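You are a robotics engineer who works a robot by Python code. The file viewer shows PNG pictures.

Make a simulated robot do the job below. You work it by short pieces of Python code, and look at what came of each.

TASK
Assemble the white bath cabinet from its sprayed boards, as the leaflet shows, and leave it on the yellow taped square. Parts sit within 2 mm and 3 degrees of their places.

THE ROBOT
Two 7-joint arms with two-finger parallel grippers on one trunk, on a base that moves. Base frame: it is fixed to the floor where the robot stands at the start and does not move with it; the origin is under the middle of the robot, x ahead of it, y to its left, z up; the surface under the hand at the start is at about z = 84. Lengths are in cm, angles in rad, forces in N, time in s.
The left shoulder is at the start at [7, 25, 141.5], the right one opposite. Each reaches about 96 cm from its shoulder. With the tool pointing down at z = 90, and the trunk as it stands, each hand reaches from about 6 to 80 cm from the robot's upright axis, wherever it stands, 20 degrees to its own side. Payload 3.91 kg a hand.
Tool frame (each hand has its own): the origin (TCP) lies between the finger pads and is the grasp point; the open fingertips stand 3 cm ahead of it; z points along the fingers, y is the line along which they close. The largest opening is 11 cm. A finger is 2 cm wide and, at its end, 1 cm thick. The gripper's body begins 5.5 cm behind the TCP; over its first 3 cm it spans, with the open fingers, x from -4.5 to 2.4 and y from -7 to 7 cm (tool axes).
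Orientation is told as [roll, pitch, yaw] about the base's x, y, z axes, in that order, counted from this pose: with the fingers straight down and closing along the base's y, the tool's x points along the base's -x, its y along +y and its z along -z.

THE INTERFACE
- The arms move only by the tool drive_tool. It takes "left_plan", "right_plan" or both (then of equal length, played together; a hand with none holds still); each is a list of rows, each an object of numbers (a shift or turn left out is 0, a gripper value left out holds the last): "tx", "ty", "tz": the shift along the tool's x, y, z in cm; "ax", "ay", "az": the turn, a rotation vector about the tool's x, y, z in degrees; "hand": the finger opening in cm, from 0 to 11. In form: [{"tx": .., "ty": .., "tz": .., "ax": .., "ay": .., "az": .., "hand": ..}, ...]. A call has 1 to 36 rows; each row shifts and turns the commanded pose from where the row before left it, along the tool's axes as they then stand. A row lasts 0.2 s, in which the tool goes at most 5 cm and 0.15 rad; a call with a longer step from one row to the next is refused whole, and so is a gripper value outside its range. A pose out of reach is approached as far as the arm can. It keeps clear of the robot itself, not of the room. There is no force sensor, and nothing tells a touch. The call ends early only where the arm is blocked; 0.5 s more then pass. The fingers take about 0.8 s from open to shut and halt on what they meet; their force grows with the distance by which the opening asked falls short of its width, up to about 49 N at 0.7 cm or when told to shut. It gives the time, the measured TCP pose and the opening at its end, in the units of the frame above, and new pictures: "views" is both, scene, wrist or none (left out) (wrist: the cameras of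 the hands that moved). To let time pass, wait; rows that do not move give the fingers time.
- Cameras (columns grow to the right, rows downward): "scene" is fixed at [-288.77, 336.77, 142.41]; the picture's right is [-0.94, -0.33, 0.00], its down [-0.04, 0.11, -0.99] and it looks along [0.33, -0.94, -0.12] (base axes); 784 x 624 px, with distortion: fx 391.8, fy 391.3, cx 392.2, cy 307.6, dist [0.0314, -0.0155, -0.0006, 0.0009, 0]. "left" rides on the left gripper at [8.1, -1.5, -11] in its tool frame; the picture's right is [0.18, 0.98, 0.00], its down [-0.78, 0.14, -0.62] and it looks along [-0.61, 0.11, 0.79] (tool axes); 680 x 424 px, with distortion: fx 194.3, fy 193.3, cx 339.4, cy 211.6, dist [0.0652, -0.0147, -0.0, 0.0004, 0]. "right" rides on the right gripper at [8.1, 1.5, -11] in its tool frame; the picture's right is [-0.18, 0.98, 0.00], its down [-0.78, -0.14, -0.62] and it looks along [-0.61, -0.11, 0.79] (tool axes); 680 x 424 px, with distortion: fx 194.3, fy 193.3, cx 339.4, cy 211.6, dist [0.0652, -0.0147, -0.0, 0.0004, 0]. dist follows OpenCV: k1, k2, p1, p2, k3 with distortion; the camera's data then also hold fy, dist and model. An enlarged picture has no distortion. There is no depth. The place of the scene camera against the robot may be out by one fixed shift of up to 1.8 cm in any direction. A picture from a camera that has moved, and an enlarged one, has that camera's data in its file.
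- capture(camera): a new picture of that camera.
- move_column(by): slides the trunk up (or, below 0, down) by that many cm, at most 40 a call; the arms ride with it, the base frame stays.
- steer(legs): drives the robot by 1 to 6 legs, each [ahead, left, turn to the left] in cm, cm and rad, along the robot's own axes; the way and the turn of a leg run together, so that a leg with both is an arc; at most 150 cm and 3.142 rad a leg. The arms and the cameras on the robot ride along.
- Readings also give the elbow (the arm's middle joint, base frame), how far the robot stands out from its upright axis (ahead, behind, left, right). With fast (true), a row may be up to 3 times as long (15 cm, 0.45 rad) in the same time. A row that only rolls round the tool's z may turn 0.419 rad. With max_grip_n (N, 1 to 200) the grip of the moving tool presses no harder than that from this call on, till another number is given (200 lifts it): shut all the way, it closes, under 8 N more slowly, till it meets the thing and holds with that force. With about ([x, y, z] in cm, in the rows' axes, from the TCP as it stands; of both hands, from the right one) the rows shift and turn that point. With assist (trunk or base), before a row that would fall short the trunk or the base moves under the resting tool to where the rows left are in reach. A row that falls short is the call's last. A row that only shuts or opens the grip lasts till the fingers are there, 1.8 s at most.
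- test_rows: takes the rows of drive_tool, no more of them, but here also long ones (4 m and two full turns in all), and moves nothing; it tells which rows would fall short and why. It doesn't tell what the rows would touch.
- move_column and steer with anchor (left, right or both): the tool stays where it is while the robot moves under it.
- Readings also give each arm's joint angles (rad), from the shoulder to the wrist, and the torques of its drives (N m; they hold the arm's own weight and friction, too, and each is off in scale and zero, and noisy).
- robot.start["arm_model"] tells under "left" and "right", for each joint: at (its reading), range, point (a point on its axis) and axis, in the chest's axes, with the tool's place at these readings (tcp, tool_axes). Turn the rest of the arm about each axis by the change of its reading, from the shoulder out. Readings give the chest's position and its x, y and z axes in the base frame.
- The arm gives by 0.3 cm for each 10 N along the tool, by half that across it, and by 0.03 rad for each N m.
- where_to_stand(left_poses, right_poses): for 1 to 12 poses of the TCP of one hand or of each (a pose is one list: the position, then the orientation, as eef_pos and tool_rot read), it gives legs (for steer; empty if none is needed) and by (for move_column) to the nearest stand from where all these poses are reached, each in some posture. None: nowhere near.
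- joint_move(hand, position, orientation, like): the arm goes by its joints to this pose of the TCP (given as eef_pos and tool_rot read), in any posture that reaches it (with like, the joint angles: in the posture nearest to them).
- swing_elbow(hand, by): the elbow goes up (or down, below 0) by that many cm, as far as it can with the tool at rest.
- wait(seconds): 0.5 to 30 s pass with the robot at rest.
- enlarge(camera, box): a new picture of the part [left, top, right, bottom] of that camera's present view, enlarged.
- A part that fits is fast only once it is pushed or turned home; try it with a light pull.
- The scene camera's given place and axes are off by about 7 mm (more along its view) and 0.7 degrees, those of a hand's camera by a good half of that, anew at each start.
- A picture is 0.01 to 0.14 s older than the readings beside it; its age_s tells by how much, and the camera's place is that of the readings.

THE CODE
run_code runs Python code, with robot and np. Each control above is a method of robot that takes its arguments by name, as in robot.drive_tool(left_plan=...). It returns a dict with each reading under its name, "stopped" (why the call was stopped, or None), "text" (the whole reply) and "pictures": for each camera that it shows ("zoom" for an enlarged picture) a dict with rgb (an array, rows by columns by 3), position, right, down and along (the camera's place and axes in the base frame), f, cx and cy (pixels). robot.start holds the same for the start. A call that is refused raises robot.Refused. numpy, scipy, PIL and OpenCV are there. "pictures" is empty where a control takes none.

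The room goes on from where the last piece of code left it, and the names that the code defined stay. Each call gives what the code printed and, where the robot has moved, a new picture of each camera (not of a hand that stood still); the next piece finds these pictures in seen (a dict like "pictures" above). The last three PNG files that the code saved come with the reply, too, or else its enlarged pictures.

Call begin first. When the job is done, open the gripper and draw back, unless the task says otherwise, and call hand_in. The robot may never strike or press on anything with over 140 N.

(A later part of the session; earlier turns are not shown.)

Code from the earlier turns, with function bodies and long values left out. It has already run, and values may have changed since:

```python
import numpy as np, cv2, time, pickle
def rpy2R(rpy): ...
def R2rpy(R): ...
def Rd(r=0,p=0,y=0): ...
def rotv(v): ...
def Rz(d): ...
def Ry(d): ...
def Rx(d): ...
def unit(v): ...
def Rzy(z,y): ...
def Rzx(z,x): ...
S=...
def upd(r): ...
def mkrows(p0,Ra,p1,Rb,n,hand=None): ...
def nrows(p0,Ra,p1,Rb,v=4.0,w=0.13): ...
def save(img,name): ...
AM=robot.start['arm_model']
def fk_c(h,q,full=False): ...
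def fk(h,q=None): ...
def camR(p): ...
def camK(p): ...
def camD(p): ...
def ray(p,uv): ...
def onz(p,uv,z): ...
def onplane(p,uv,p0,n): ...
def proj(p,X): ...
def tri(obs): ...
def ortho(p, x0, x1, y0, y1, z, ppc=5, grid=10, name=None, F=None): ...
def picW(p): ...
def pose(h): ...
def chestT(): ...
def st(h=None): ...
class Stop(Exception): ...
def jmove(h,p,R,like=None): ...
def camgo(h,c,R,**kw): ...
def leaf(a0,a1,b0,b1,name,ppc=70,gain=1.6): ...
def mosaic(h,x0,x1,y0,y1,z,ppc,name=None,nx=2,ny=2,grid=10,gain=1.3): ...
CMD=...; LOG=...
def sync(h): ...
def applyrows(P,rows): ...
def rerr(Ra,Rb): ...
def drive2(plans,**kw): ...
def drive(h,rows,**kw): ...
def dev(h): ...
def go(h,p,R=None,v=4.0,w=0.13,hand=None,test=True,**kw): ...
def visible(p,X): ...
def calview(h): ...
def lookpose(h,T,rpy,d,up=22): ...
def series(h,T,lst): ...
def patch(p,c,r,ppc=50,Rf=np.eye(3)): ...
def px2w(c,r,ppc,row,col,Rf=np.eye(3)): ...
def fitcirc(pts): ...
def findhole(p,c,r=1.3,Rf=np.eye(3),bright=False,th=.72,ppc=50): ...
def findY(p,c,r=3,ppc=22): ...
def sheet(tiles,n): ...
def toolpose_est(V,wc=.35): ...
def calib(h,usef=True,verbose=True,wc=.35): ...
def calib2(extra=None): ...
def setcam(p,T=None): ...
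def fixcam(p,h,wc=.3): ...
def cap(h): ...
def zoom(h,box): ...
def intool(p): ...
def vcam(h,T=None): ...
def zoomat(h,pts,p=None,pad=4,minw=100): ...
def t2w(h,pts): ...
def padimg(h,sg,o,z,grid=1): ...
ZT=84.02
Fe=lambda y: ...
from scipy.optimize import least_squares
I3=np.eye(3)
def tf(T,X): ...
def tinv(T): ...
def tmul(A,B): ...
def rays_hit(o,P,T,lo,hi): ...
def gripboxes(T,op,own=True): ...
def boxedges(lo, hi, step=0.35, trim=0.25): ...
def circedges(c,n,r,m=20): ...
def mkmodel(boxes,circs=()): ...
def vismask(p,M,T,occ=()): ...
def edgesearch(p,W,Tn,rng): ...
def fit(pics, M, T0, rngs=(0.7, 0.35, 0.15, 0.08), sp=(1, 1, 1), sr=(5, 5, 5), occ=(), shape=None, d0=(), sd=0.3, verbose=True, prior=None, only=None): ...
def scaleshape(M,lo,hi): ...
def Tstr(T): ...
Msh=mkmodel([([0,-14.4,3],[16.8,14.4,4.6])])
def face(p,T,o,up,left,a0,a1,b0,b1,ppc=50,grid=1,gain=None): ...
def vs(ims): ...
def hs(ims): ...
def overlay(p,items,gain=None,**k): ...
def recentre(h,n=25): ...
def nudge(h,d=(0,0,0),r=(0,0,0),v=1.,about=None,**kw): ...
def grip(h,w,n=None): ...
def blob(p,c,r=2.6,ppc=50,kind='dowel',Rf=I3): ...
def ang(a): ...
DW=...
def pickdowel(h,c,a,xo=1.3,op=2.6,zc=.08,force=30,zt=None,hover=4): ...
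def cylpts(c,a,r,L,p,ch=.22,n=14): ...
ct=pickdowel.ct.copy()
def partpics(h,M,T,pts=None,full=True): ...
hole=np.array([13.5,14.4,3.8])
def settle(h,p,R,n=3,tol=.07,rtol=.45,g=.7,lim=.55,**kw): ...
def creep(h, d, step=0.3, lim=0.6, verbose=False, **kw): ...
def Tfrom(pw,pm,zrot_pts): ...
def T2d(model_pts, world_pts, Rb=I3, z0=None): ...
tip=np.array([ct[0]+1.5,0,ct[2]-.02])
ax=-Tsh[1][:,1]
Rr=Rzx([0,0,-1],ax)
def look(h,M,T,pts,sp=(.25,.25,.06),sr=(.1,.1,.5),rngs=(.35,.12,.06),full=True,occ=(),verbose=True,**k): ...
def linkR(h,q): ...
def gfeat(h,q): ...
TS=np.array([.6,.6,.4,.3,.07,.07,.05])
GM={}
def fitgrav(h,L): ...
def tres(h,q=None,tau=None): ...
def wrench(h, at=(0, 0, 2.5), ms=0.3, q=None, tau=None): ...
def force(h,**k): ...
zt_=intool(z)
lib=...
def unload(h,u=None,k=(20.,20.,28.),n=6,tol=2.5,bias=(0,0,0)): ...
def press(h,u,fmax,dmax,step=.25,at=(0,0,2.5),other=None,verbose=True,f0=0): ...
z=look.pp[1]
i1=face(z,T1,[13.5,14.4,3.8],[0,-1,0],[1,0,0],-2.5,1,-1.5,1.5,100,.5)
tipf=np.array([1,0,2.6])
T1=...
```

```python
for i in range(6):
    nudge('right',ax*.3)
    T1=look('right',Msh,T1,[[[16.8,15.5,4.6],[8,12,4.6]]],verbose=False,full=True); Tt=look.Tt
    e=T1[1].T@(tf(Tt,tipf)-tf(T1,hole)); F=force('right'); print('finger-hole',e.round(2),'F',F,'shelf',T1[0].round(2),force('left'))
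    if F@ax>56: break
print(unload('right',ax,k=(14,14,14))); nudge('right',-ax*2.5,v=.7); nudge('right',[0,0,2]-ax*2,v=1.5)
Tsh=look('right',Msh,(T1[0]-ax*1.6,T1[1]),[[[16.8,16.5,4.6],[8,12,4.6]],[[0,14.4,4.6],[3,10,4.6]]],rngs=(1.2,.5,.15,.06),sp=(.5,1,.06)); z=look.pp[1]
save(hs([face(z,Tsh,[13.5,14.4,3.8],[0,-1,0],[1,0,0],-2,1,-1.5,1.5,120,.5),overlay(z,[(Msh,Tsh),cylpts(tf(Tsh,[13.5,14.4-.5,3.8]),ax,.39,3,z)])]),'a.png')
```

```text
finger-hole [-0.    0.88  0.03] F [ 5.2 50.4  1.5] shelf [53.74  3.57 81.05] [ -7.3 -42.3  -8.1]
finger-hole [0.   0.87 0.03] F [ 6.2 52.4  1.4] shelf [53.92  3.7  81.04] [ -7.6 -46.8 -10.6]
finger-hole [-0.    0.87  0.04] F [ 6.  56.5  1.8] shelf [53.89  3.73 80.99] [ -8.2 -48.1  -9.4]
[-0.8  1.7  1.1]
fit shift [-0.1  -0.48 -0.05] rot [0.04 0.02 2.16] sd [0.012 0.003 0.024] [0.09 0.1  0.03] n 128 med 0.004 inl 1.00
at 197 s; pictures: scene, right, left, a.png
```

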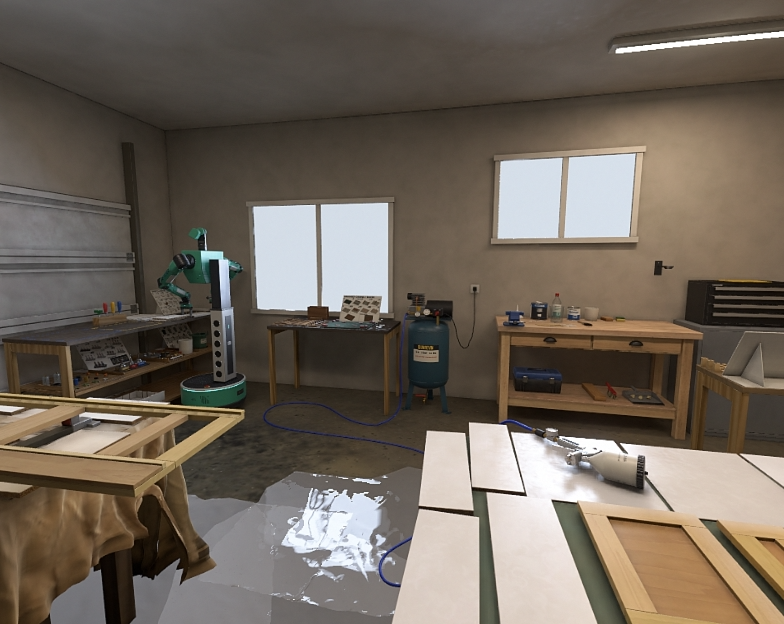

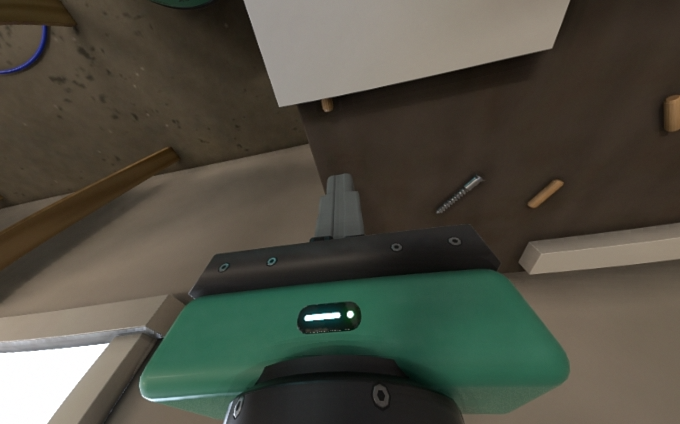

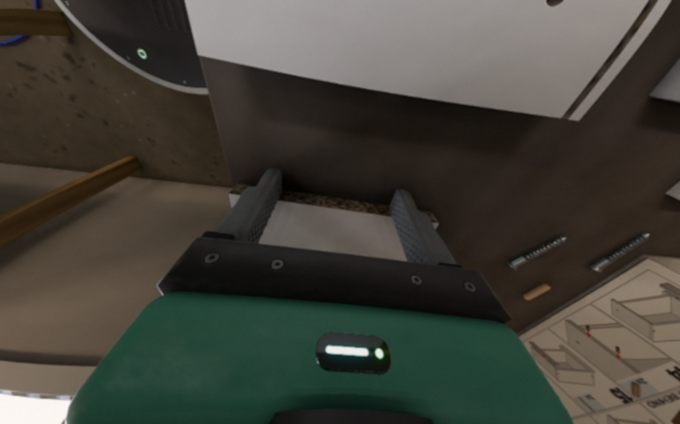

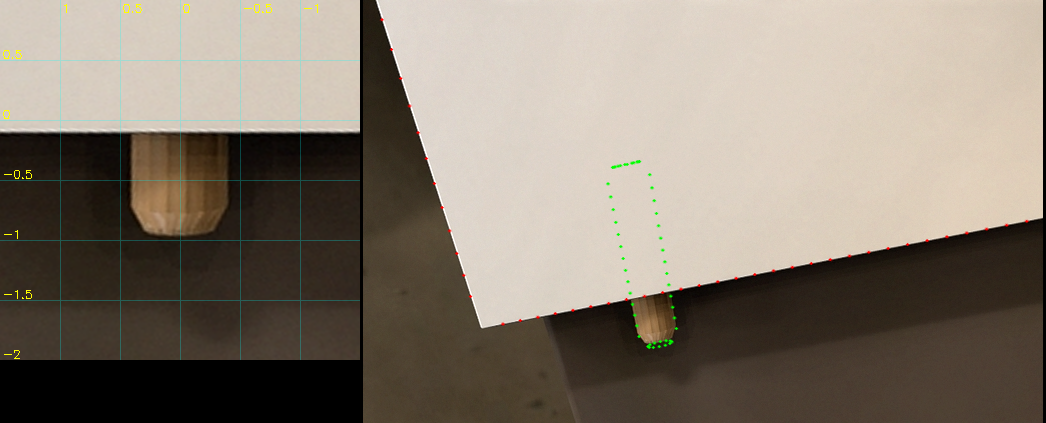

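```python
nudge('right',[0,0,5],v=3)
go('right',[47,-26,98],Rd(0,0,-30),hand=3)
c=[*DW[9],ZT+.4]; z=zoomat('right',[c]); b,im=blob(z,c); print(b); st('right')
save(im,'a.png')
```

```text
{'c': array([ 42.679, -32.229,  84.42 ]), 'a': array([-0.144, -0.99 ,  0.   ]), 'L': np.float64(2.7784302860862624), 'D': np.float64(0.7664787209313798)}
right pos [ 47.15 -26.    98.17] rpy [  0.2   0.  -29.7] open 2.99 q [ 0.84  1.38 -1.35  1.4   1.52 -1.05  0.53] elb [ 15. -24. 136.]
chest [  1.   39.6 141.6] head -0.3 t 200.6 stopped None
at 201 s; pictures: scene, right, a.png
```

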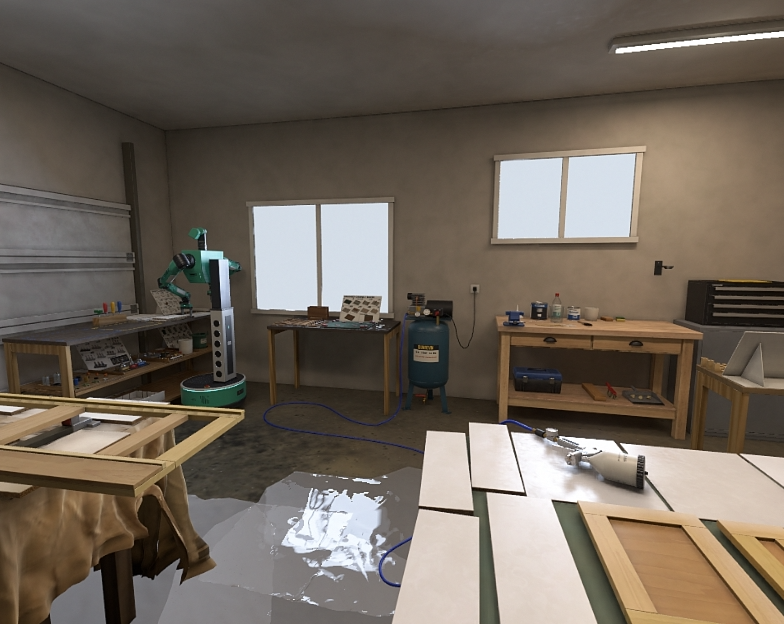

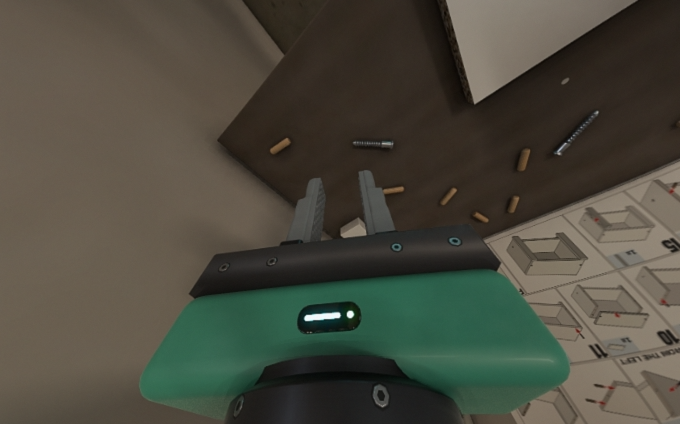

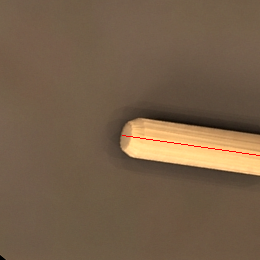

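```python
c=np.array([42.65,-32.35,ZT+.4]); z=zoomat('right',[c]); b,im=blob(z,c); c=b['c']; a=b['a']*np.sign(b['a'][1]); print(c,a)
R=rotv(unit(np.cross([0,0,1],a))*np.radians(14))@Rzx([0,0,-1],a); print(R)
low=R@np.array([1,0,3.]); low2=R@np.array([-1,0,3.]); dz=min(low[2],low2[2])
P=c-R@np.array([0.3,0,2.7]); P[2]=ZT+.1-dz; print(P)
go('right',P+[0,5,5],R,hand=2.6); st('right')
go('right',P+[0,0,2],R,v=2); st('right'); print(force('right'))
settle('right',P,R,v=.7,n=2); print(grip('right',0,30)); nudge('right',[0,0,1.5])
nudge('right',[.5,10,0],v=3); P2=P+[.5,10,.05]; settle('right',P2,R,v=.5,n=1); grip('right',2.6); nudge('right',[0,0,3])
pickdowel('right',c+[.5,10,0],a,force=200)
save(pickdowel.im,'a.png')
```

```text
[ 42.651 -32.444  84.42 ] [ 0.143  0.99  -0.   ]
[[ 0.139  0.99  -0.035]
 [ 0.96  -0.143 -0.239]
 [-0.242  0.    -0.97 ]]
[ 42.703 -32.086  87.273]
right pos [ 42.91 -27.03  92.18] rpy [  0.2 -13.9 -98.3] open 2.59 q [ 0.76  1.36 -1.44  1.46  1.18 -0.97  2.01] elb [ 15. -24. 135.]
chest [  1.   39.7 141.5] head -0.3 t 203.0 stopped None
right pos [ 42.75 -32.14  89.19] rpy [  0.1 -13.9 -98.2] open 2.59 q [ 0.72  1.31 -1.43  1.26  1.26 -0.89  1.84] elb [ 15. -23. 133.]
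chest [  1.   39.7 141.5] head -0.3 t 204.1 stopped None
[-0.   0.2  1.1]
0.63
dowel [ 43.203 -22.351  84.42 ] 80.9 L 3.21 D 0.75 | in tool [ 1.337 -0.056  2.781] [-1.    -0.014 -0.001] z 87.2
opening 0.6
at 219 s; pictures: scene, right, a.png
```

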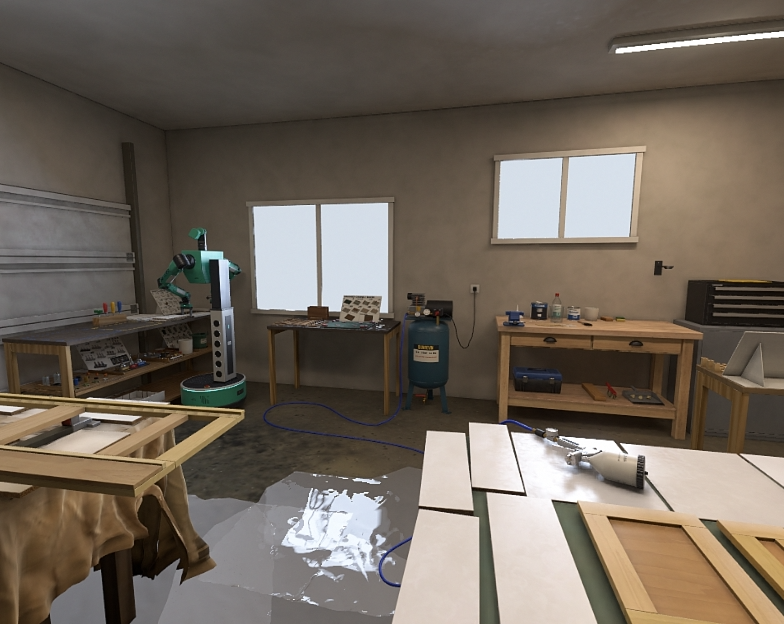

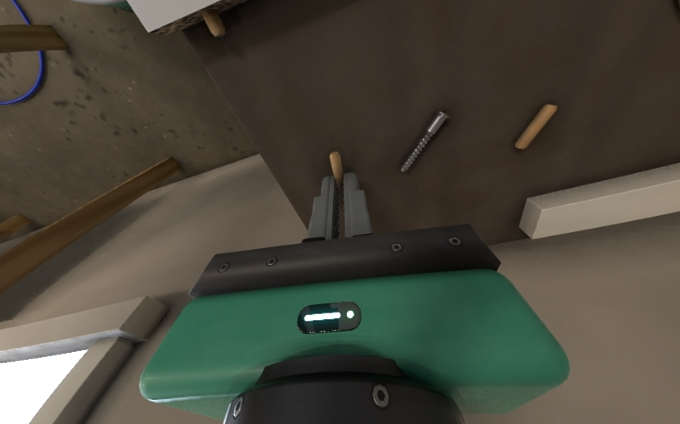

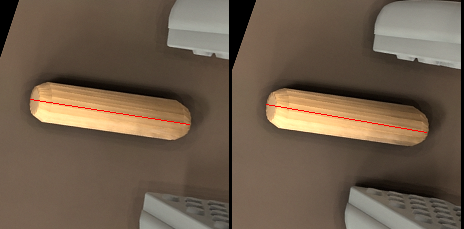

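```python
lib = r'''
def align(h,M,T,hole,axp,tip,pts,gap=.5,tol=.05,n=5,**k):
    # bring the tool point tip onto the axis of the hole (part frame), gap before its mouth
    axp=np.array(axp,float); hole=np.array(hole,float)
    for i in range(n):
        T=look(h,M,T,pts,verbose=False,**k); Tt=look.Tt
        e=T[1].T@(tf(Tt,tip)-tf(T,hole)); al=e@axp; lat=e-al*axp
        print('  align lat',lat.round(2),'gap %.2f'%-al,'sd',fit.last['sd'][:3].round(2),'inl %.2f'%fit.last['inl'])
        if abs(lat).max()<tol and abs(al+gap)<.25: break
        if np.linalg.norm(lat)>1.2: raise Stop('far off')
        nudge(h,-T[1]@(lat*.85+axp*(al+gap)*(abs(al+gap)>.15)))
    return T,-al
def depth(h,M,T,hole,axp,tip,pts,**k):
    T=look(h,M,T,pts,verbose=False,**k); e=T[1].T@(tf(look.Tt,tip)-tf(T,hole)); al=e@np.array(axp,float)
    return T,al,(e-al*np.array(axp)).round(2)
def inhand(h,ct,a=(1,0,0),r=.39,L=3):
    z=zoomat(h,t2w(h,[ct])); zt_=intool(z); return overlay(zt_,[cylpts(np.array(ct,float),a,r,L,zt_)])
'''
open('lib17.py','w').write(lib); exec(lib)
ct=pickdowel.ct.copy(); ct[1]=0; ct[0]-=.03; tip=ct+[1.5,0,0]; i0=inhand('right',ct)
hole=np.array([3.5,14.4,3.8]); ax=-Tsh[1][:,1]; Rr=Rzx([0,0,-1],ax); pts=[[[0,15.5,4.6],[8,12,4.6]],[[16.8,14.4,4.6],[14,10,4.6]]]
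nudge('right',[0,0,1.5]); go('right',tf(Tsh,hole)-ax*1.2-Rr@tip+[0,0,2.3],Rr)
Tsh=look('right',Msh,Tsh,pts)
settle('right',tf(Tsh,hole)-ax*.6-Rr@tip,Rr,v=.8,n=0)
T1,gap=align('right',Msh,Tsh,hole,[0,-1,0],tip,pts)
o=press('right',ax,22,4,.3,other='left')
T1,d,lat=depth('right',Msh,(T1[0]+ax*o[-1,2],T1[1]),hole,[0,-1,0],tip,pts,rngs=(.7,.3,.1,.06)); print('depth',d,lat)
save(hs([i0,inhand('right',ct)]),'a.png')
```

```text
fit shift [-0.07  0.01  0.  ] rot [ 0.01 -0.01  0.14] sd [0.013 0.005 0.021] [0.09 0.1  0.04] n 149 med 0.009 inl 1.00 
  align lat [-0.04  0.   -0.01] gap 0.50 sd [0.01 0.01 0.02] inl 1.00
press 0.36:0 0.57:-0 0.80:3 0.89:6 1.03:9 1.26:11 1.24:13 1.44:15 1.56:17 1.99:16 1.83:19 2.10:21 2.65:18 2.67:23
depth 1.796041307588289 [-0.02  0.   -0.06]
at 230 s; pictures: scene, right, left, a.png
```

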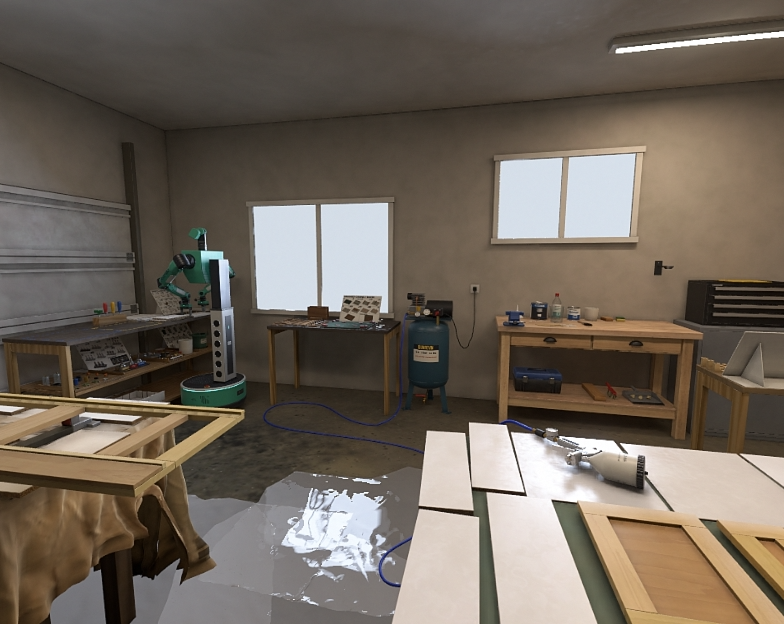

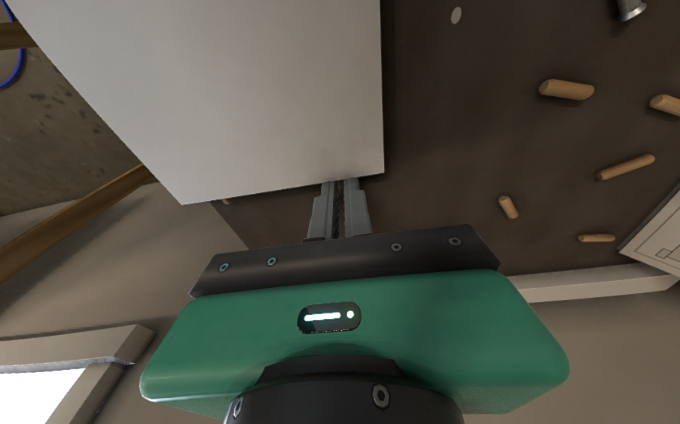

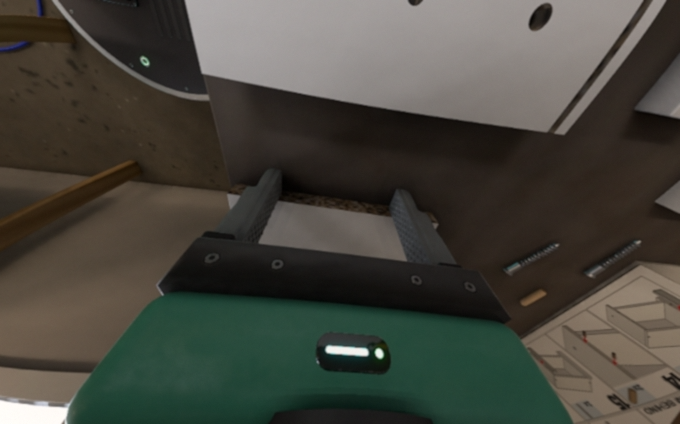

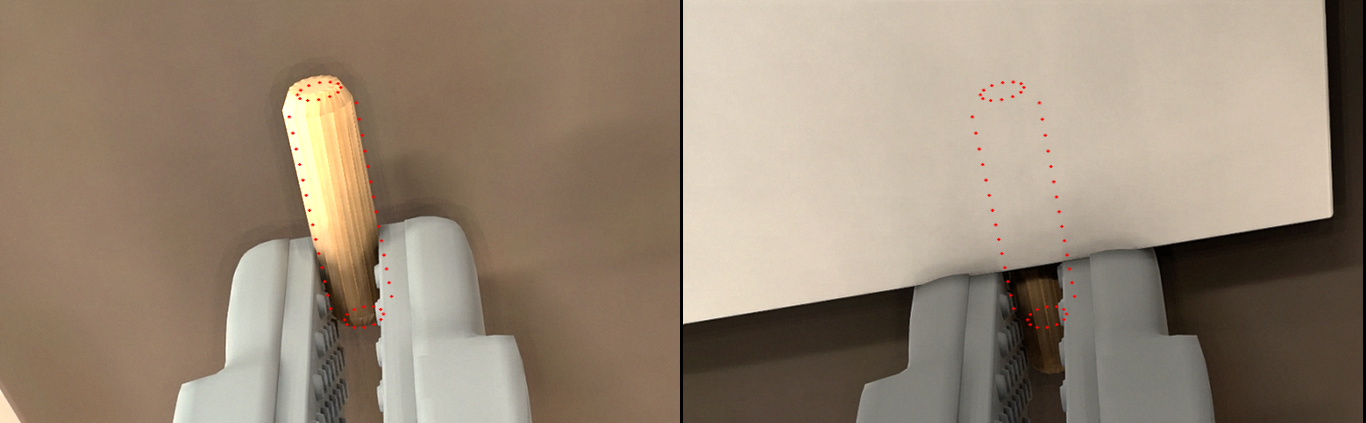

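```python
print(unload('right',ax,k=(12,12,12)))
grip('right',2.2); nudge('right',-ax*3.5,v=1)
T1=look('right',Msh,Tsh,pts,rngs=(.9,.4,.12,.06),sp=(.4,.5,.06)); z=look.pp[1]
i1=face(z,T1,hole,[0,-1,0],[1,0,0],-2.5,.5,-1.5,1.5,100,.5)
grip('right',0); ax=-T1[1][:,1]; Rr=Rzx([0,0,-1],ax)
settle('right',tf(T1,hole+[0,2.6,0])-Rr@tipf,Rr,v=.5,n=2)
o=press('right',ax,53,7.5,.35,other='left')
T2,d,lat=depth('right',Msh,(T1[0]+ax*o[-1,2],T1[1]),hole,[0,-1,0],tipf,pts,rngs=(.7,.3,.1,.06),sr=(.1,.1,2)); print('depth',d,lat)
print(unload('right',ax,k=(12,12,12))); nudge('right',-ax*2.5,v=.7); nudge('right',[-4,0,3]-ax*3,v=1.5)
Tsh=look('right',Msh,T1,[[[16.8,16.5,4.6],[0,12,4.6]]],rngs=(1.2,.5,.15,.06),sp=(.5,1,.06),sr=(.1,.1,2)); z=look.pp[1]
save(vs([i1,face(z,Tsh,[0,14.4,3.8],[0,-1,0],[1,0,0],-2,1,0,17,70,.5)]),'a.png')
```

```text
[-0.1 -1.1  2.5]
fit shift [ 0.07 -0.06 -0.01] rot [ 0.   -0.01 -0.1 ] sd [0.014 0.005 0.021] [0.09 0.1  0.04] n 143 med 0.006 inl 1.00 
press 0.44:1 0.74:1 0.73:6 0.87:9 0.80:14 0.84:18 0.94:21 1.02:24 1.18:26 1.21:29 1.43:32 1.76:33 2.07:35 2.13:37 2.19:39 2.23:42 2.36:43 2.55:47 2.75:51 3.10:48 3.10:53 3.05:58
depth -0.02112138988736988 [ 0.29  0.   -0.04]
[ 0.6  0.6 -0.6]
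fit shift [ 0.57 -0.19  0.07] rot [-0.04  0.    2.83] sd [0.02  0.004 0.031] [0.09 0.1  0.04] n 115 med 0.007 inl 1.00
at 253 s; pictures: scene, right, left, a.png
```

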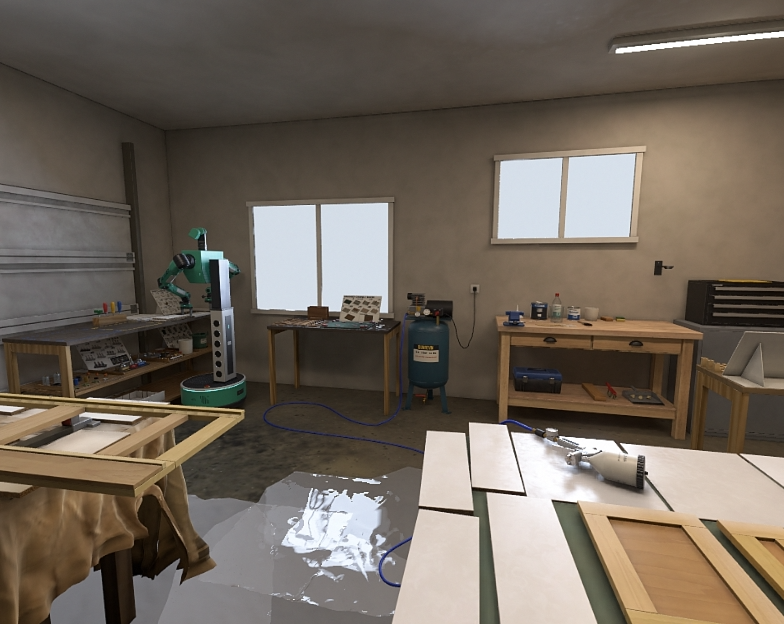

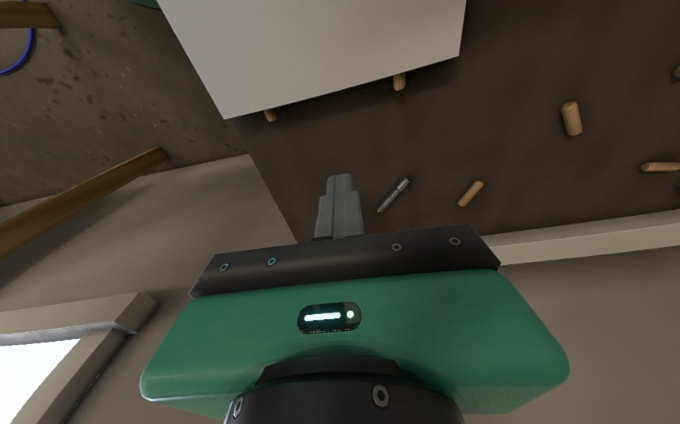

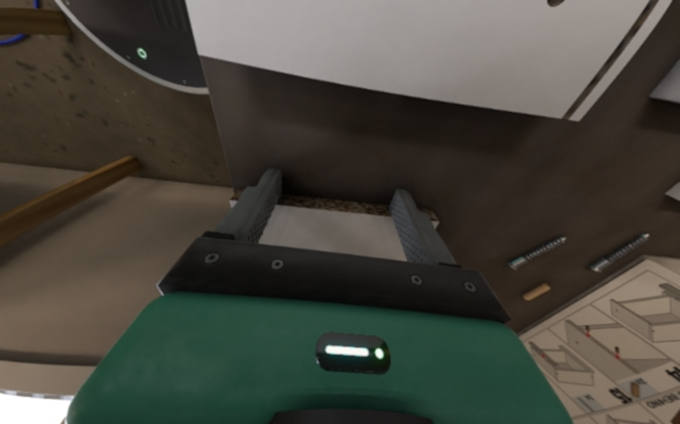

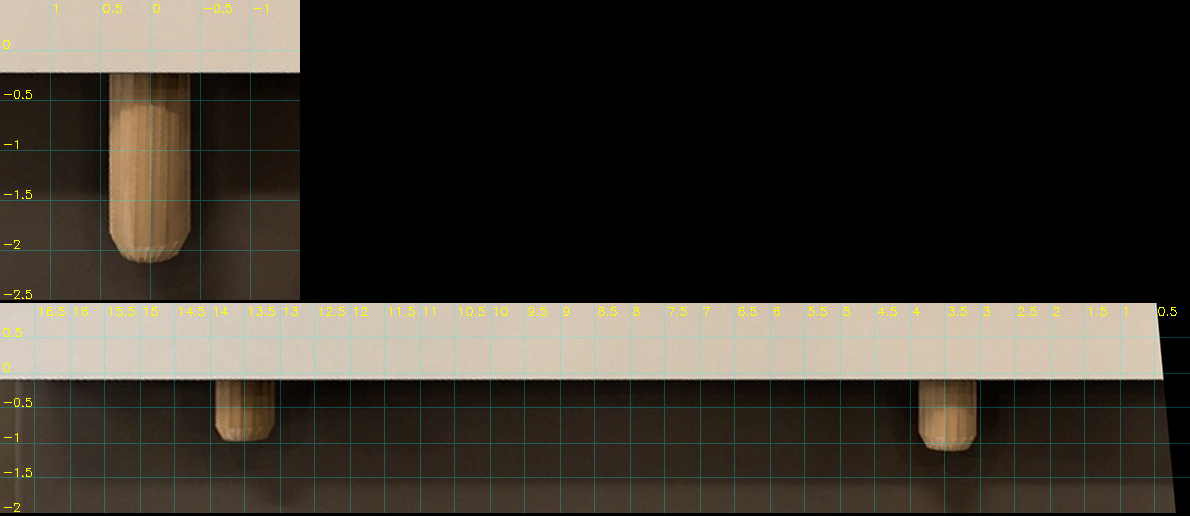

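```python
print(S['right_opening'])
ax=-Tsh[1][:,1]; Rr=Rzx([0,0,-1],ax); tipf=np.array([1,.5,2.35])
go('right',tf(Tsh,hole+[0,3,0])-Rr@tipf,Rr,v=1.5)
T1,gap=align('right',Msh,Tsh,hole,[0,-1,0],tipf,pts,gap=1.5,tol=.08)
for i in range(24):
    nudge('right',ax*(.45 if i<10 else .3)); F=force('right')
    if F@ax>30:
        T1,d,lat=depth('right',Msh,T1,hole,[0,-1,0],tipf,pts[:1],rngs=(.7,.3,.1,.06),sr=(.1,.1,1)); print(F,round(d,2),lat)
    else: T1=(T1[0]+ax*.15*(F@ax>4),T1[1])
    if F@ax>54: break
print(unload('right',ax,k=(12,12,12))); nudge('right',-ax*2.5,v=.7); nudge('right',[-4,0,3]-ax*3,v=1.5)
Tsh=look('right',Msh,Tsh,[[[16.8,16.5,4.6],[0,12,4.6]]],rngs=(1.2,.5,.15,.06),sp=(.5,1,.06),sr=(.1,.1,2)); z=look.pp[1]
save(face(z,Tsh,[0,14.4,3.8],[0,-1,0],[1,0,0],-2,1,0,17,70,.5),'a.png')
```

```text
0.01
  align lat [-0.14  0.   -0.11] gap 2.90 sd [0.02 0.01 0.02] inl 1.00
  align lat [ 0.18  0.   -0.01] gap 1.39 sd [0.02 0.01 0.02] inl 1.00
  align lat [-0.08  0.    0.  ] gap 1.42 sd [0.02 0.01 0.02] inl 1.00
  align lat [ 0.04  0.   -0.05] gap 1.46 sd [0.02 0.01 0.02] inl 1.00
[-3.3 32.   2.1] -0.8 [0.18 0.   0.  ]
[-3.4 36.5  5. ] -0.78 [ 0.23  0.   -0.  ]
[-4.6 40.9  3.2] -0.78 [0.3  0.   0.08]
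[-4.2 45.1  1.8] -0.66 [0.28 0.   0.08]
[-3.9 47.   0.4] -0.58 [0.27 0.   0.08]
[-2.2 42.1  0.6] -0.0 [0.9  0.   0.08]
[-4.6 47.5  3.4] -0.03 [0.91 0.   0.09]
[-4.6 52.   3.2] -0.03 [0.91 0.   0.08]
[-3.6 53.1  2.3] -0.03 [0.91 0.   0.09]
[-3.5 56.8  4.4] -0.05 [0.92 0.   0.07]
[-0.3  1.4 -0.7]
fit shift [ 0.42 -0.19  0.04] rot [-0.02  0.    1.69] sd [0.018 0.004 0.028] [0.09 0.1  0.04] n 116 med 0.003 inl 1.00
at 272 s; pictures: scene, right, a.png
```

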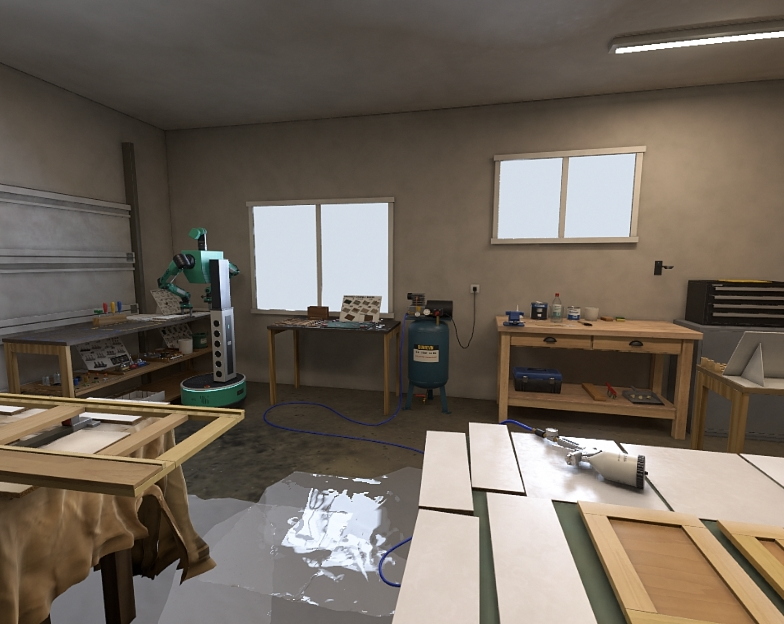

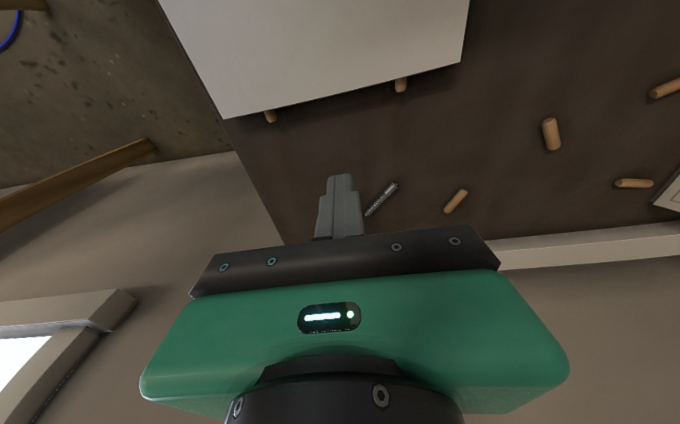

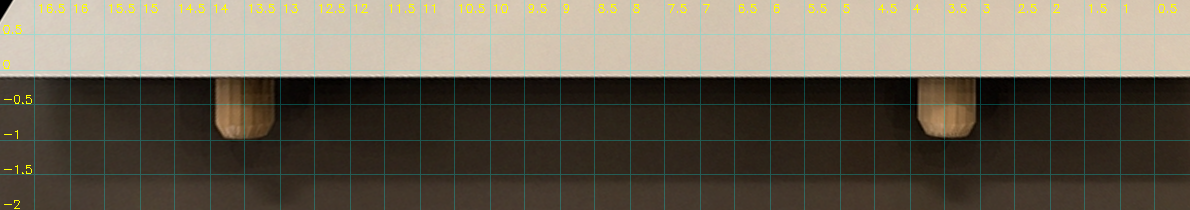

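```python
p=cap('right'); print('edge',onz(p,[[240,131],[262,187],[284,243]],ZT))
nudge('left',[0,.8,0]); nudge('left',[0,0,8],v=3); go('left',[50,62,110],Rd(0,0,-30))
nudge('right',[0,0,4],v=3)
c=tf(Tsh,[0,0,4.6]); print(c,Tstr(Tsh))
go('right',[c[0]+2.2,c[1],93],Rd(0,0,0),hand=10)
Tsh=look('right',Msh,Tsh,[],rngs=(.8,.3,.12),sp=(.5,.5,.06),sr=(.1,.1,1)); c=tf(Tsh,[0,0,4.6])
go('right',[c[0]+2.2,c[1],ZT+3.35],v=1.5); print(force('right'))
go('right',[31.5+16.8+1.0,c[1],ZT+3.35],v=.8); print(force('right'))
nudge('right',[.8,0,0]); nudge('right',[0,0,6],v=2); nudge('right',[-6,0,5],v=3)
Tsh=look('right',Msh,(np.array([48.3,c[1],ZT-3]),Rz(180)),[],rngs=(1.2,.5,.2,.1),sp=(.5,.5,.06),sr=(.1,.1,2)); print(Tstr(Tsh))
```

```text
edge [[ 38.355 -14.004  84.02 ]
 [ 37.845 -19.585  84.02 ]
 [ 37.142 -28.222  84.02 ]]
[54.762  2.198 85.643] [54.75  2.2  81.04] [   0.02   -0.14 -178.3 ]
fit shift [ 0.13  0.03 -0.1 ] rot [ 0.   -0.   -0.08] sd [0.011 0.024 0.017] [0.1  0.1  0.07] n 130 med 0.004 inl 1.00 
[-0.9  0.   1.8]
[-0.7  0.1 -1.1]
fit shift [ 0.02 -0.09 -0.05] rot [-0.   -0.02 -0.4 ] sd [0.012 0.016 0.015] [0.09 0.09 0.07] n 178 med 0.003 inl 1.00 
[48.32  2.07 80.97] [  0.     0.02 179.6 ]
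at 287 s; pictures: scene, right, left
```

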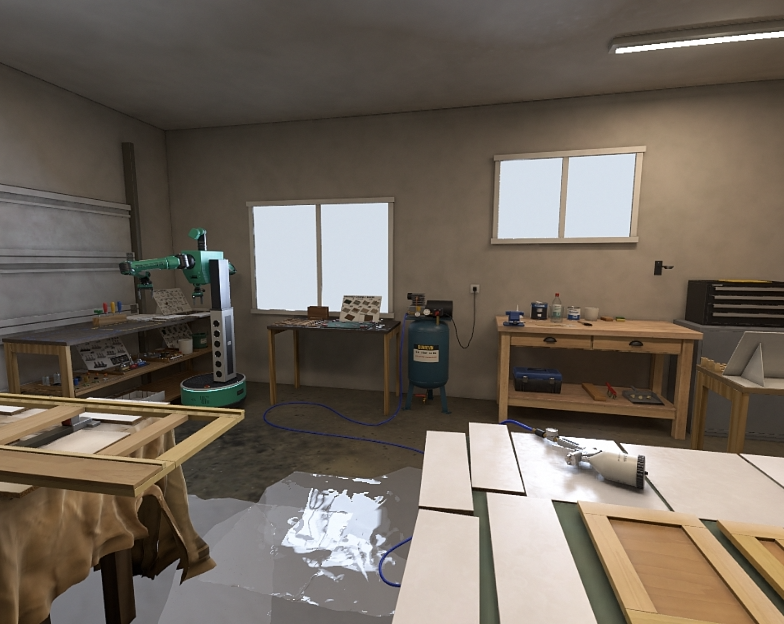

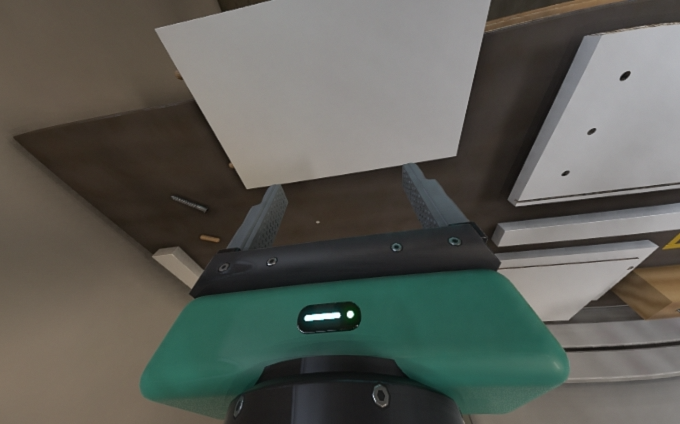

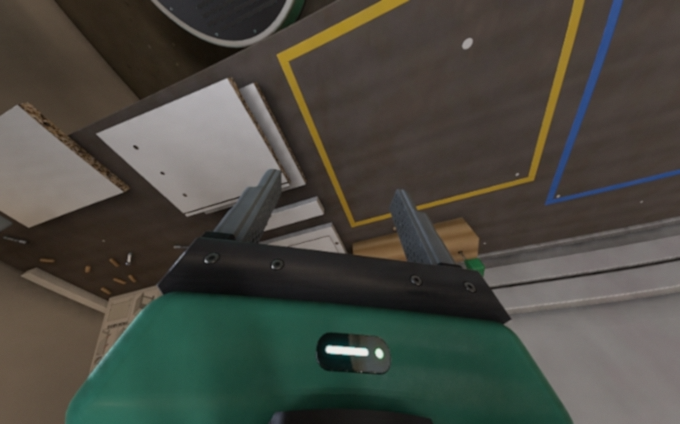

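```python
lib = r'''
def resync(*hs):
    for h in hs or('left','right'):
        sync(h); LOG.append(dict(h=h,cmd=CMD[h],meas=pose(h),q=np.array(S[h+'_joint angles']),tau=np.array(S[h+'_joint torques']),chest=chestT(),op=S[h+'_opening'],t=S['clock'],resync=True))
def basepose():
    c,C=chestT(); hd=np.arctan2(C[1,0],C[0,0]); return c[0]-.95*np.cos(hd),c[1]-.95*np.sin(hd),hd
def steer(dx=0,dy=0,dh=0,**kw):
    r=upd(robot.steer(legs=[[float(dx),float(dy),float(dh)]],**kw)); resync()
    print('base',np.round(basepose(),3),r['stopped'])
    if r['stopped']: raise Stop(r['stopped'])
def goto(x,y,**kw):
    bx,by,hd=basepose(); d=Rz(-np.degrees(hd))@np.array([x-bx,y-by,0]); steer(d[0],d[1],-hd if abs(hd)>.012 else 0,**kw)
def column(by,**kw):
    r=upd(robot.move_column(by=float(by),**kw)); resync(); print('chest z',S['chest position'][2],r['stopped'])
    if r['stopped']: raise Stop(r['stopped'])
def tpath(h,wps):
    P=CMD[h]; rows=[]
    for p,R in wps:
        R=P[1] if R is None else R
        rows+=mkrows(P[0],P[1],p,R,max(1,nrows(P[0],P[1],p,R,20,.6))); P=(np.array(p,float),R)
    return robot.test_rows(**{h+'_plan':rows})['text']
'''
open('lib18.py','w').write(lib); exec(lib)
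nudge('right',[0,0,4],v=3)
goto(-10,40)
RH=Rd(0,-90,0)   # level, camera below
Rg=Rx(-90)@RH
print(Rg)
print(tpath('right',[([30,2,104],RH),([25,2,98],Rg),([25,2,84.8],Rg),([34,2,84.8],Rg),([34,2,108],Rg),([40,10,108],RH)]))
go('right',[30,2,104],RH); go('right',[25,2,98],Rg,hand=6); st('right')
```

```text
base [-9.9   39.875 -0.005] None
[[-0.  0.  1.]
 [-1.  0. -0.]
 [-0. -1. -0.]]
every row is in reach
right pos [25.04  2.   97.95] rpy [-89.9   0.3  90.2] open 5.93 q [ 0.34  1.22 -1.75  1.98 -1.42 -1.48  0.81] elb [  2. -22. 126.]
chest [ -8.9  39.9 141.2] head -0.3 t 295.9 stopped None
at 296 s; pictures: scene, right, left
```

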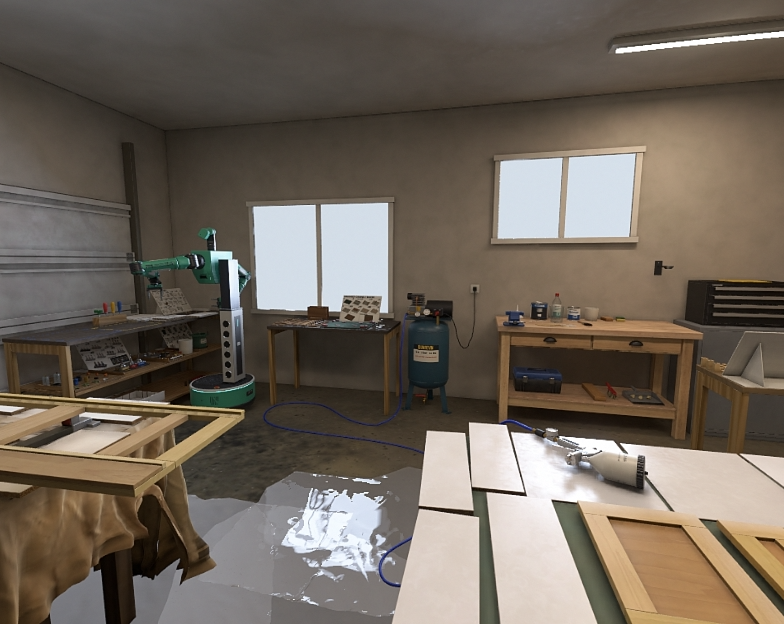

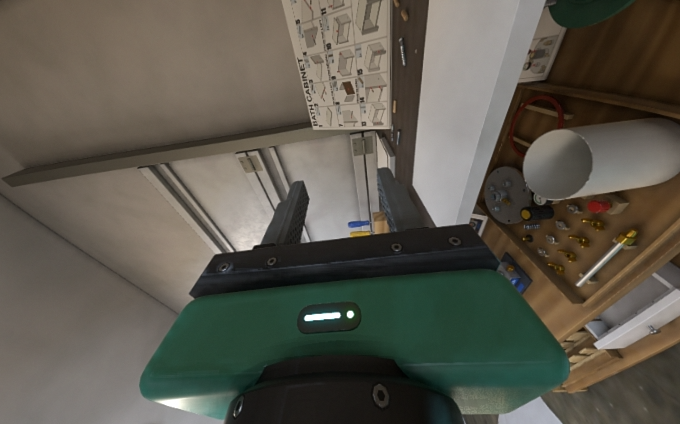

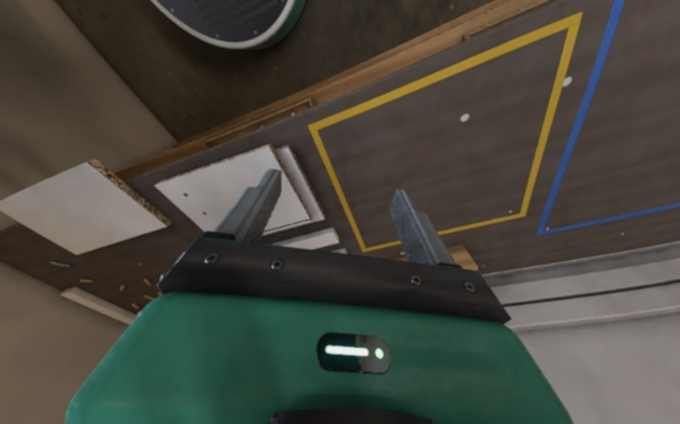

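```python
Tsh=look('right',Msh,Tsh,[],rngs=(.8,.3,.12),sp=(.5,.5,.06),sr=(.1,.1,1))
c=tf(Tsh,[16.8,0,3.8]); c[2]=ZT+.82; Rg2=Rzx(-Tsh[1][:,0]*[1,1,0],[0,-1,0])
go('right',c+[-6,0,0],Rg2,hand=4.5); print(settle('right',c+[-4,0,0],Rg2,v=1.5))
print(force('right'))
print(settle('right',[33.9,c[1],c[2]],Rg2,v=1)); print(force('right'))
print(grip('right',0,200)); print(wrench('right',at=(0,0,0),ms=2))
nudge('right',[0,0,3],v=.7); print(wrench('right',at=(0,0,0),ms=2),dev('right'))
pp=[cap('left')]; st()
```

```text
fit shift [ 0.03  0.01 -0.05] rot [ 0.03 -0.05 -0.08] sd [0.071 0.105 0.036] [0.09 0.08 0.25] n 193 med 0.018 inl 0.90 
(array([0.065, 0.059, 0.16 ]), array([-0.173, -0.159, -0.32 ]))
[ 0.5  0.4 -0.2]
(array([0.024, 0.033, 0.04 ]), array([-0.173, -0.159, -0.32 ]))
[-0.4  0.7  0.6]
1.57
(array([-0.983, -0.787,  6.396]), array([-0.069,  0.615,  0.068]))
(array([-1.121, -0.375,  6.346]), array([ 0.05 , -0.213,  0.031])) (array([-0.086,  0.037,  0.037]), array([-0.172, -0.011,  0.377]))
left pos [ 40.16  62.15 110.1 ] rpy [  0.1  -0.1 -30.1] open 9.03 q [ 1.38  0.9  -1.67  2.04  1.34 -1.4   0.65] elb [ 24.  95. 136.]
right pos [33.86  2.17 87.8 ] rpy [-90.    0.2  89.9] open 1.57 q [ 0.39  0.96 -1.69  1.57 -1.35 -1.36  0.96] elb [  6. -17. 119.]
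chest [ -8.9  40.  141.3] head -0.3 t 308.0 stopped None
at 308 s; pictures: scene, right
```

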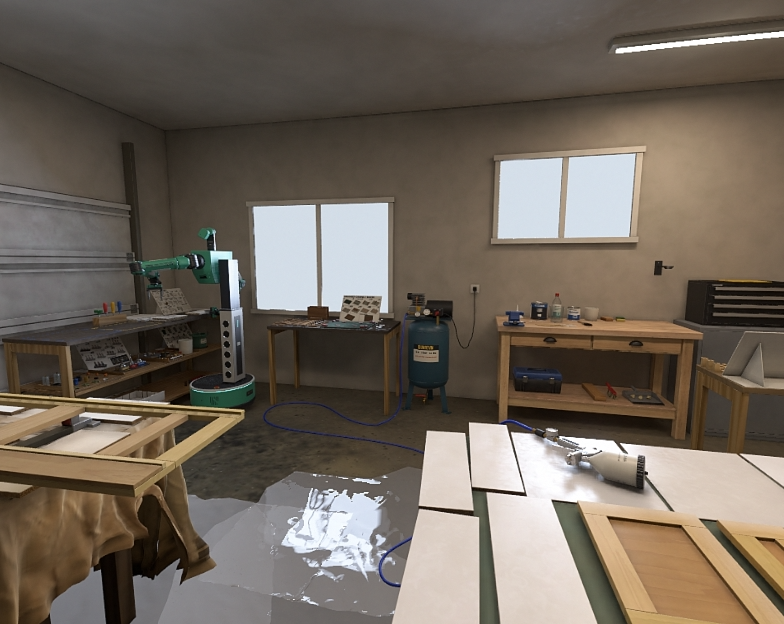

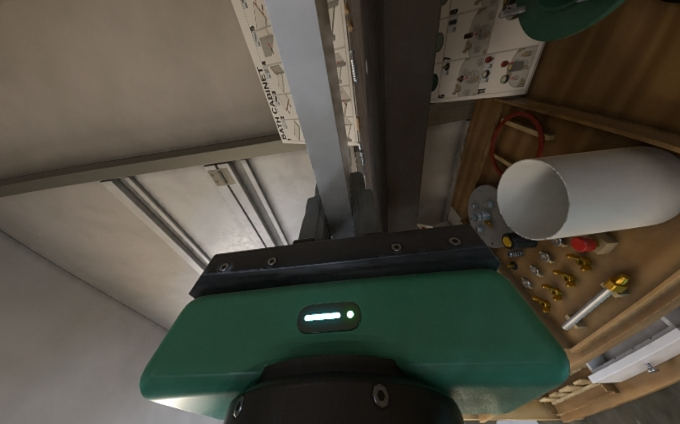

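```python
Tg=(np.array([33.86,2.17,ZT+.8]),Rg2); Hsh=tmul(tinv(Tg),(Tsh[0]*[1,1,0]+[0,0,ZT-3],Tsh[1]))
go('right',[36,2,103],v=3); go('right',[43,12,103],v=3); go('right',[43,12,103],RH,w=.08)
print(wrench('right',at=(0,0,0),ms=2),dev('right'))
P,R=lookpose('left',[49,12,106],(0,-40,-90),33,18); print(P); go('left',P,R,hand=5)
Tsh=tmul(pose('right'),Hsh)
Tsh=look('left',Msh,Tsh,[],rngs=(1.2,.5,.2,.1),sp=(.5,.5,.5),sr=(1,3,1)); print(Tstr(Tsh))
save(overlay(look.pp[0],[(Msh,Tsh)],s=1.5),'a.png')
```

```text
(array([-2.767, -1.76 ,  6.803]), array([ 0.029, -0.182,  0.463])) (array([-0.13 ,  0.004,  0.09 ]), array([-0.334,  0.2  ,  0.115]))
[ 48.483  27.186 119.358]
fit shift [ 0.16  0.06 -0.17] rot [-0.25  0.07  0.12] sd [0.014 0.041 0.025] [0.14 0.09 0.24] n 229 med 0.014 inl 0.85 
[ 57.5   15.93 102.75] [ -89.75   -0.1  -179.9 ]
at 319 s; pictures: scene, right, left, a.png
```

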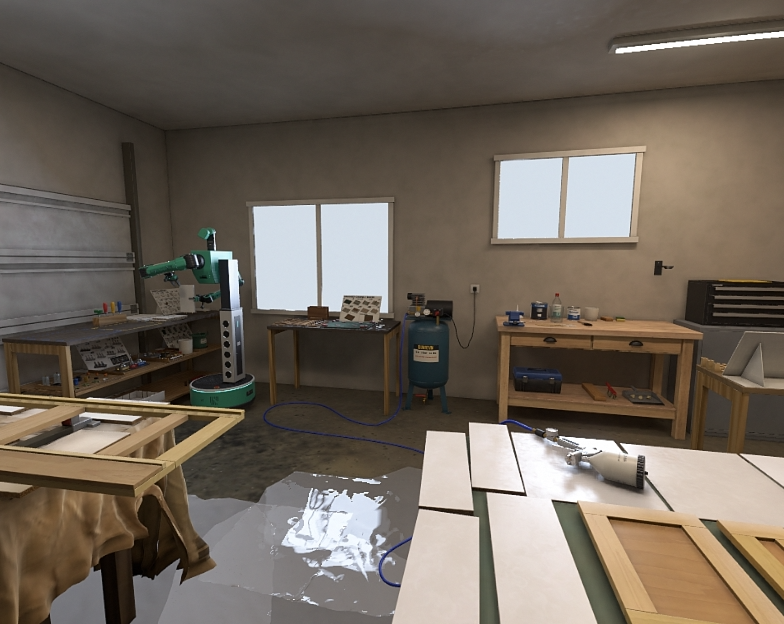

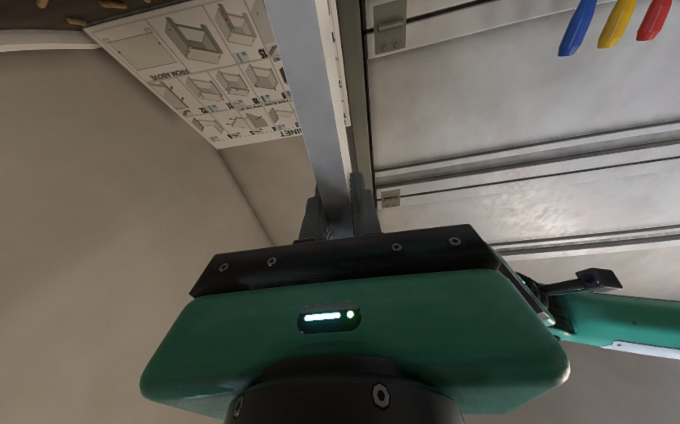

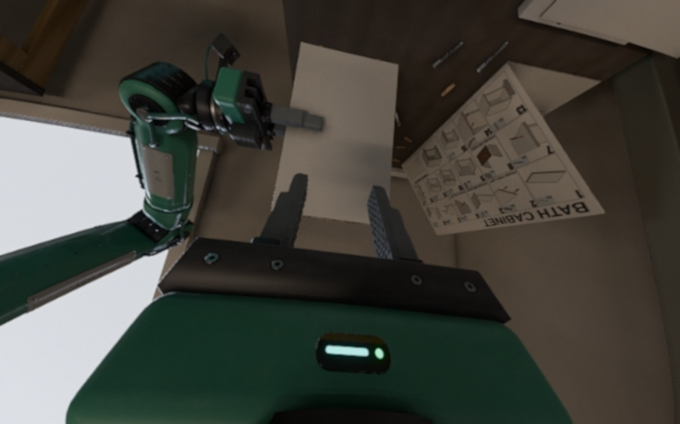

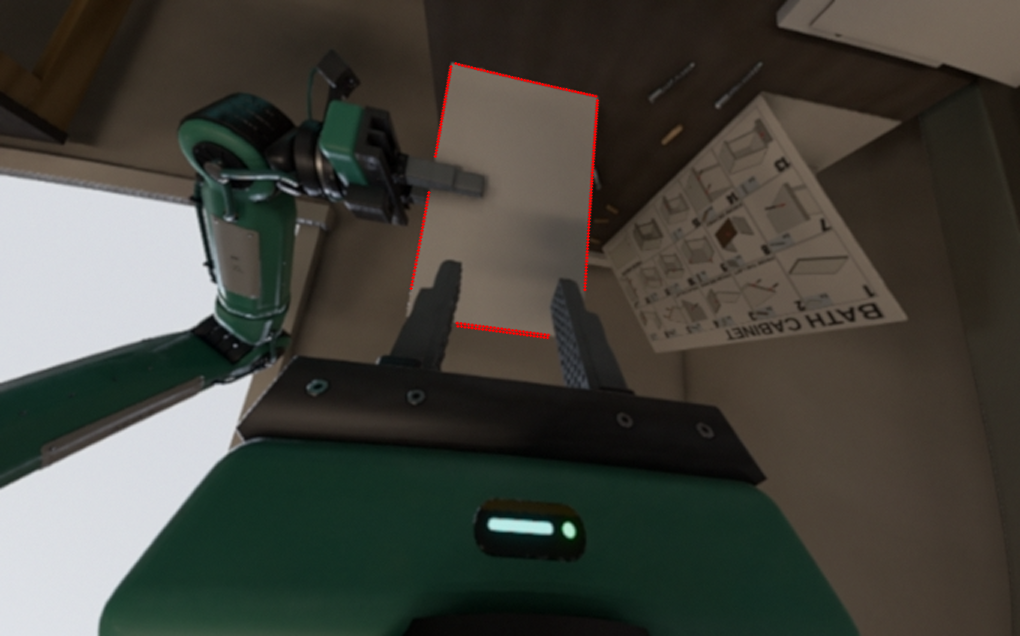

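```python
Hsh=tmul(tinv(pose('right')),Tsh)
go('left',[48,40,130],Rd(0,0,-100))
go('right',[43,24,106],v=3)
Tsh=tmul(pose('right'),Hsh); top=tf(Tsh,[8.5,-14.4,3.8]); Rl=Rzx(Tsh[1][:,1],-Tsh[1][:,0]); print(top,np.degrees(R2rpy(Rl)))
go('left',top+[0,4,8],Rd(0,0,-150)); print(settle('left',top+[0,0,5.5],Rl,n=1)); st('left')
T1=look('left',Msh,Tsh,[[[0,-14.4,3],[16.8,-14.4,4.6]]],rngs=(.5,.2,.1),sp=(.3,.3,.3),sr=(.3,.3,.5)); top=tf(T1,[8.5,-14.4,3.8]); print(top)
save(overlay(look.pp[1],[(Msh,T1)]),'a.png')
```

```text
[ 49.228  24.381 120.332] [   0.307   -0.123 -179.897]
(array([-0.057,  0.078,  0.122]), array([-0.192, -0.107,  0.013]))
left pos [ 49.29  24.3  125.71] rpy [   0.1   -0.2 -179.9] open 5.02 q [ 1.63 -0.08 -1.54  1.23  1.62 -1.61 -1.83] elb [ 37.  60. 143.]
chest [ -8.6  39.7 141.1] head -0.3 t 326.9 stopped None
fit shift [-0.27 -0.22  0.17] rot [ 0.05 -0.04  0.02] sd [0.073 0.08  0.243] [0.29 0.29 0.09] n 118 med 0.012 inl 0.83 
[ 48.952  24.154 120.503]
at 327 s; pictures: scene, right, left, a.png
```

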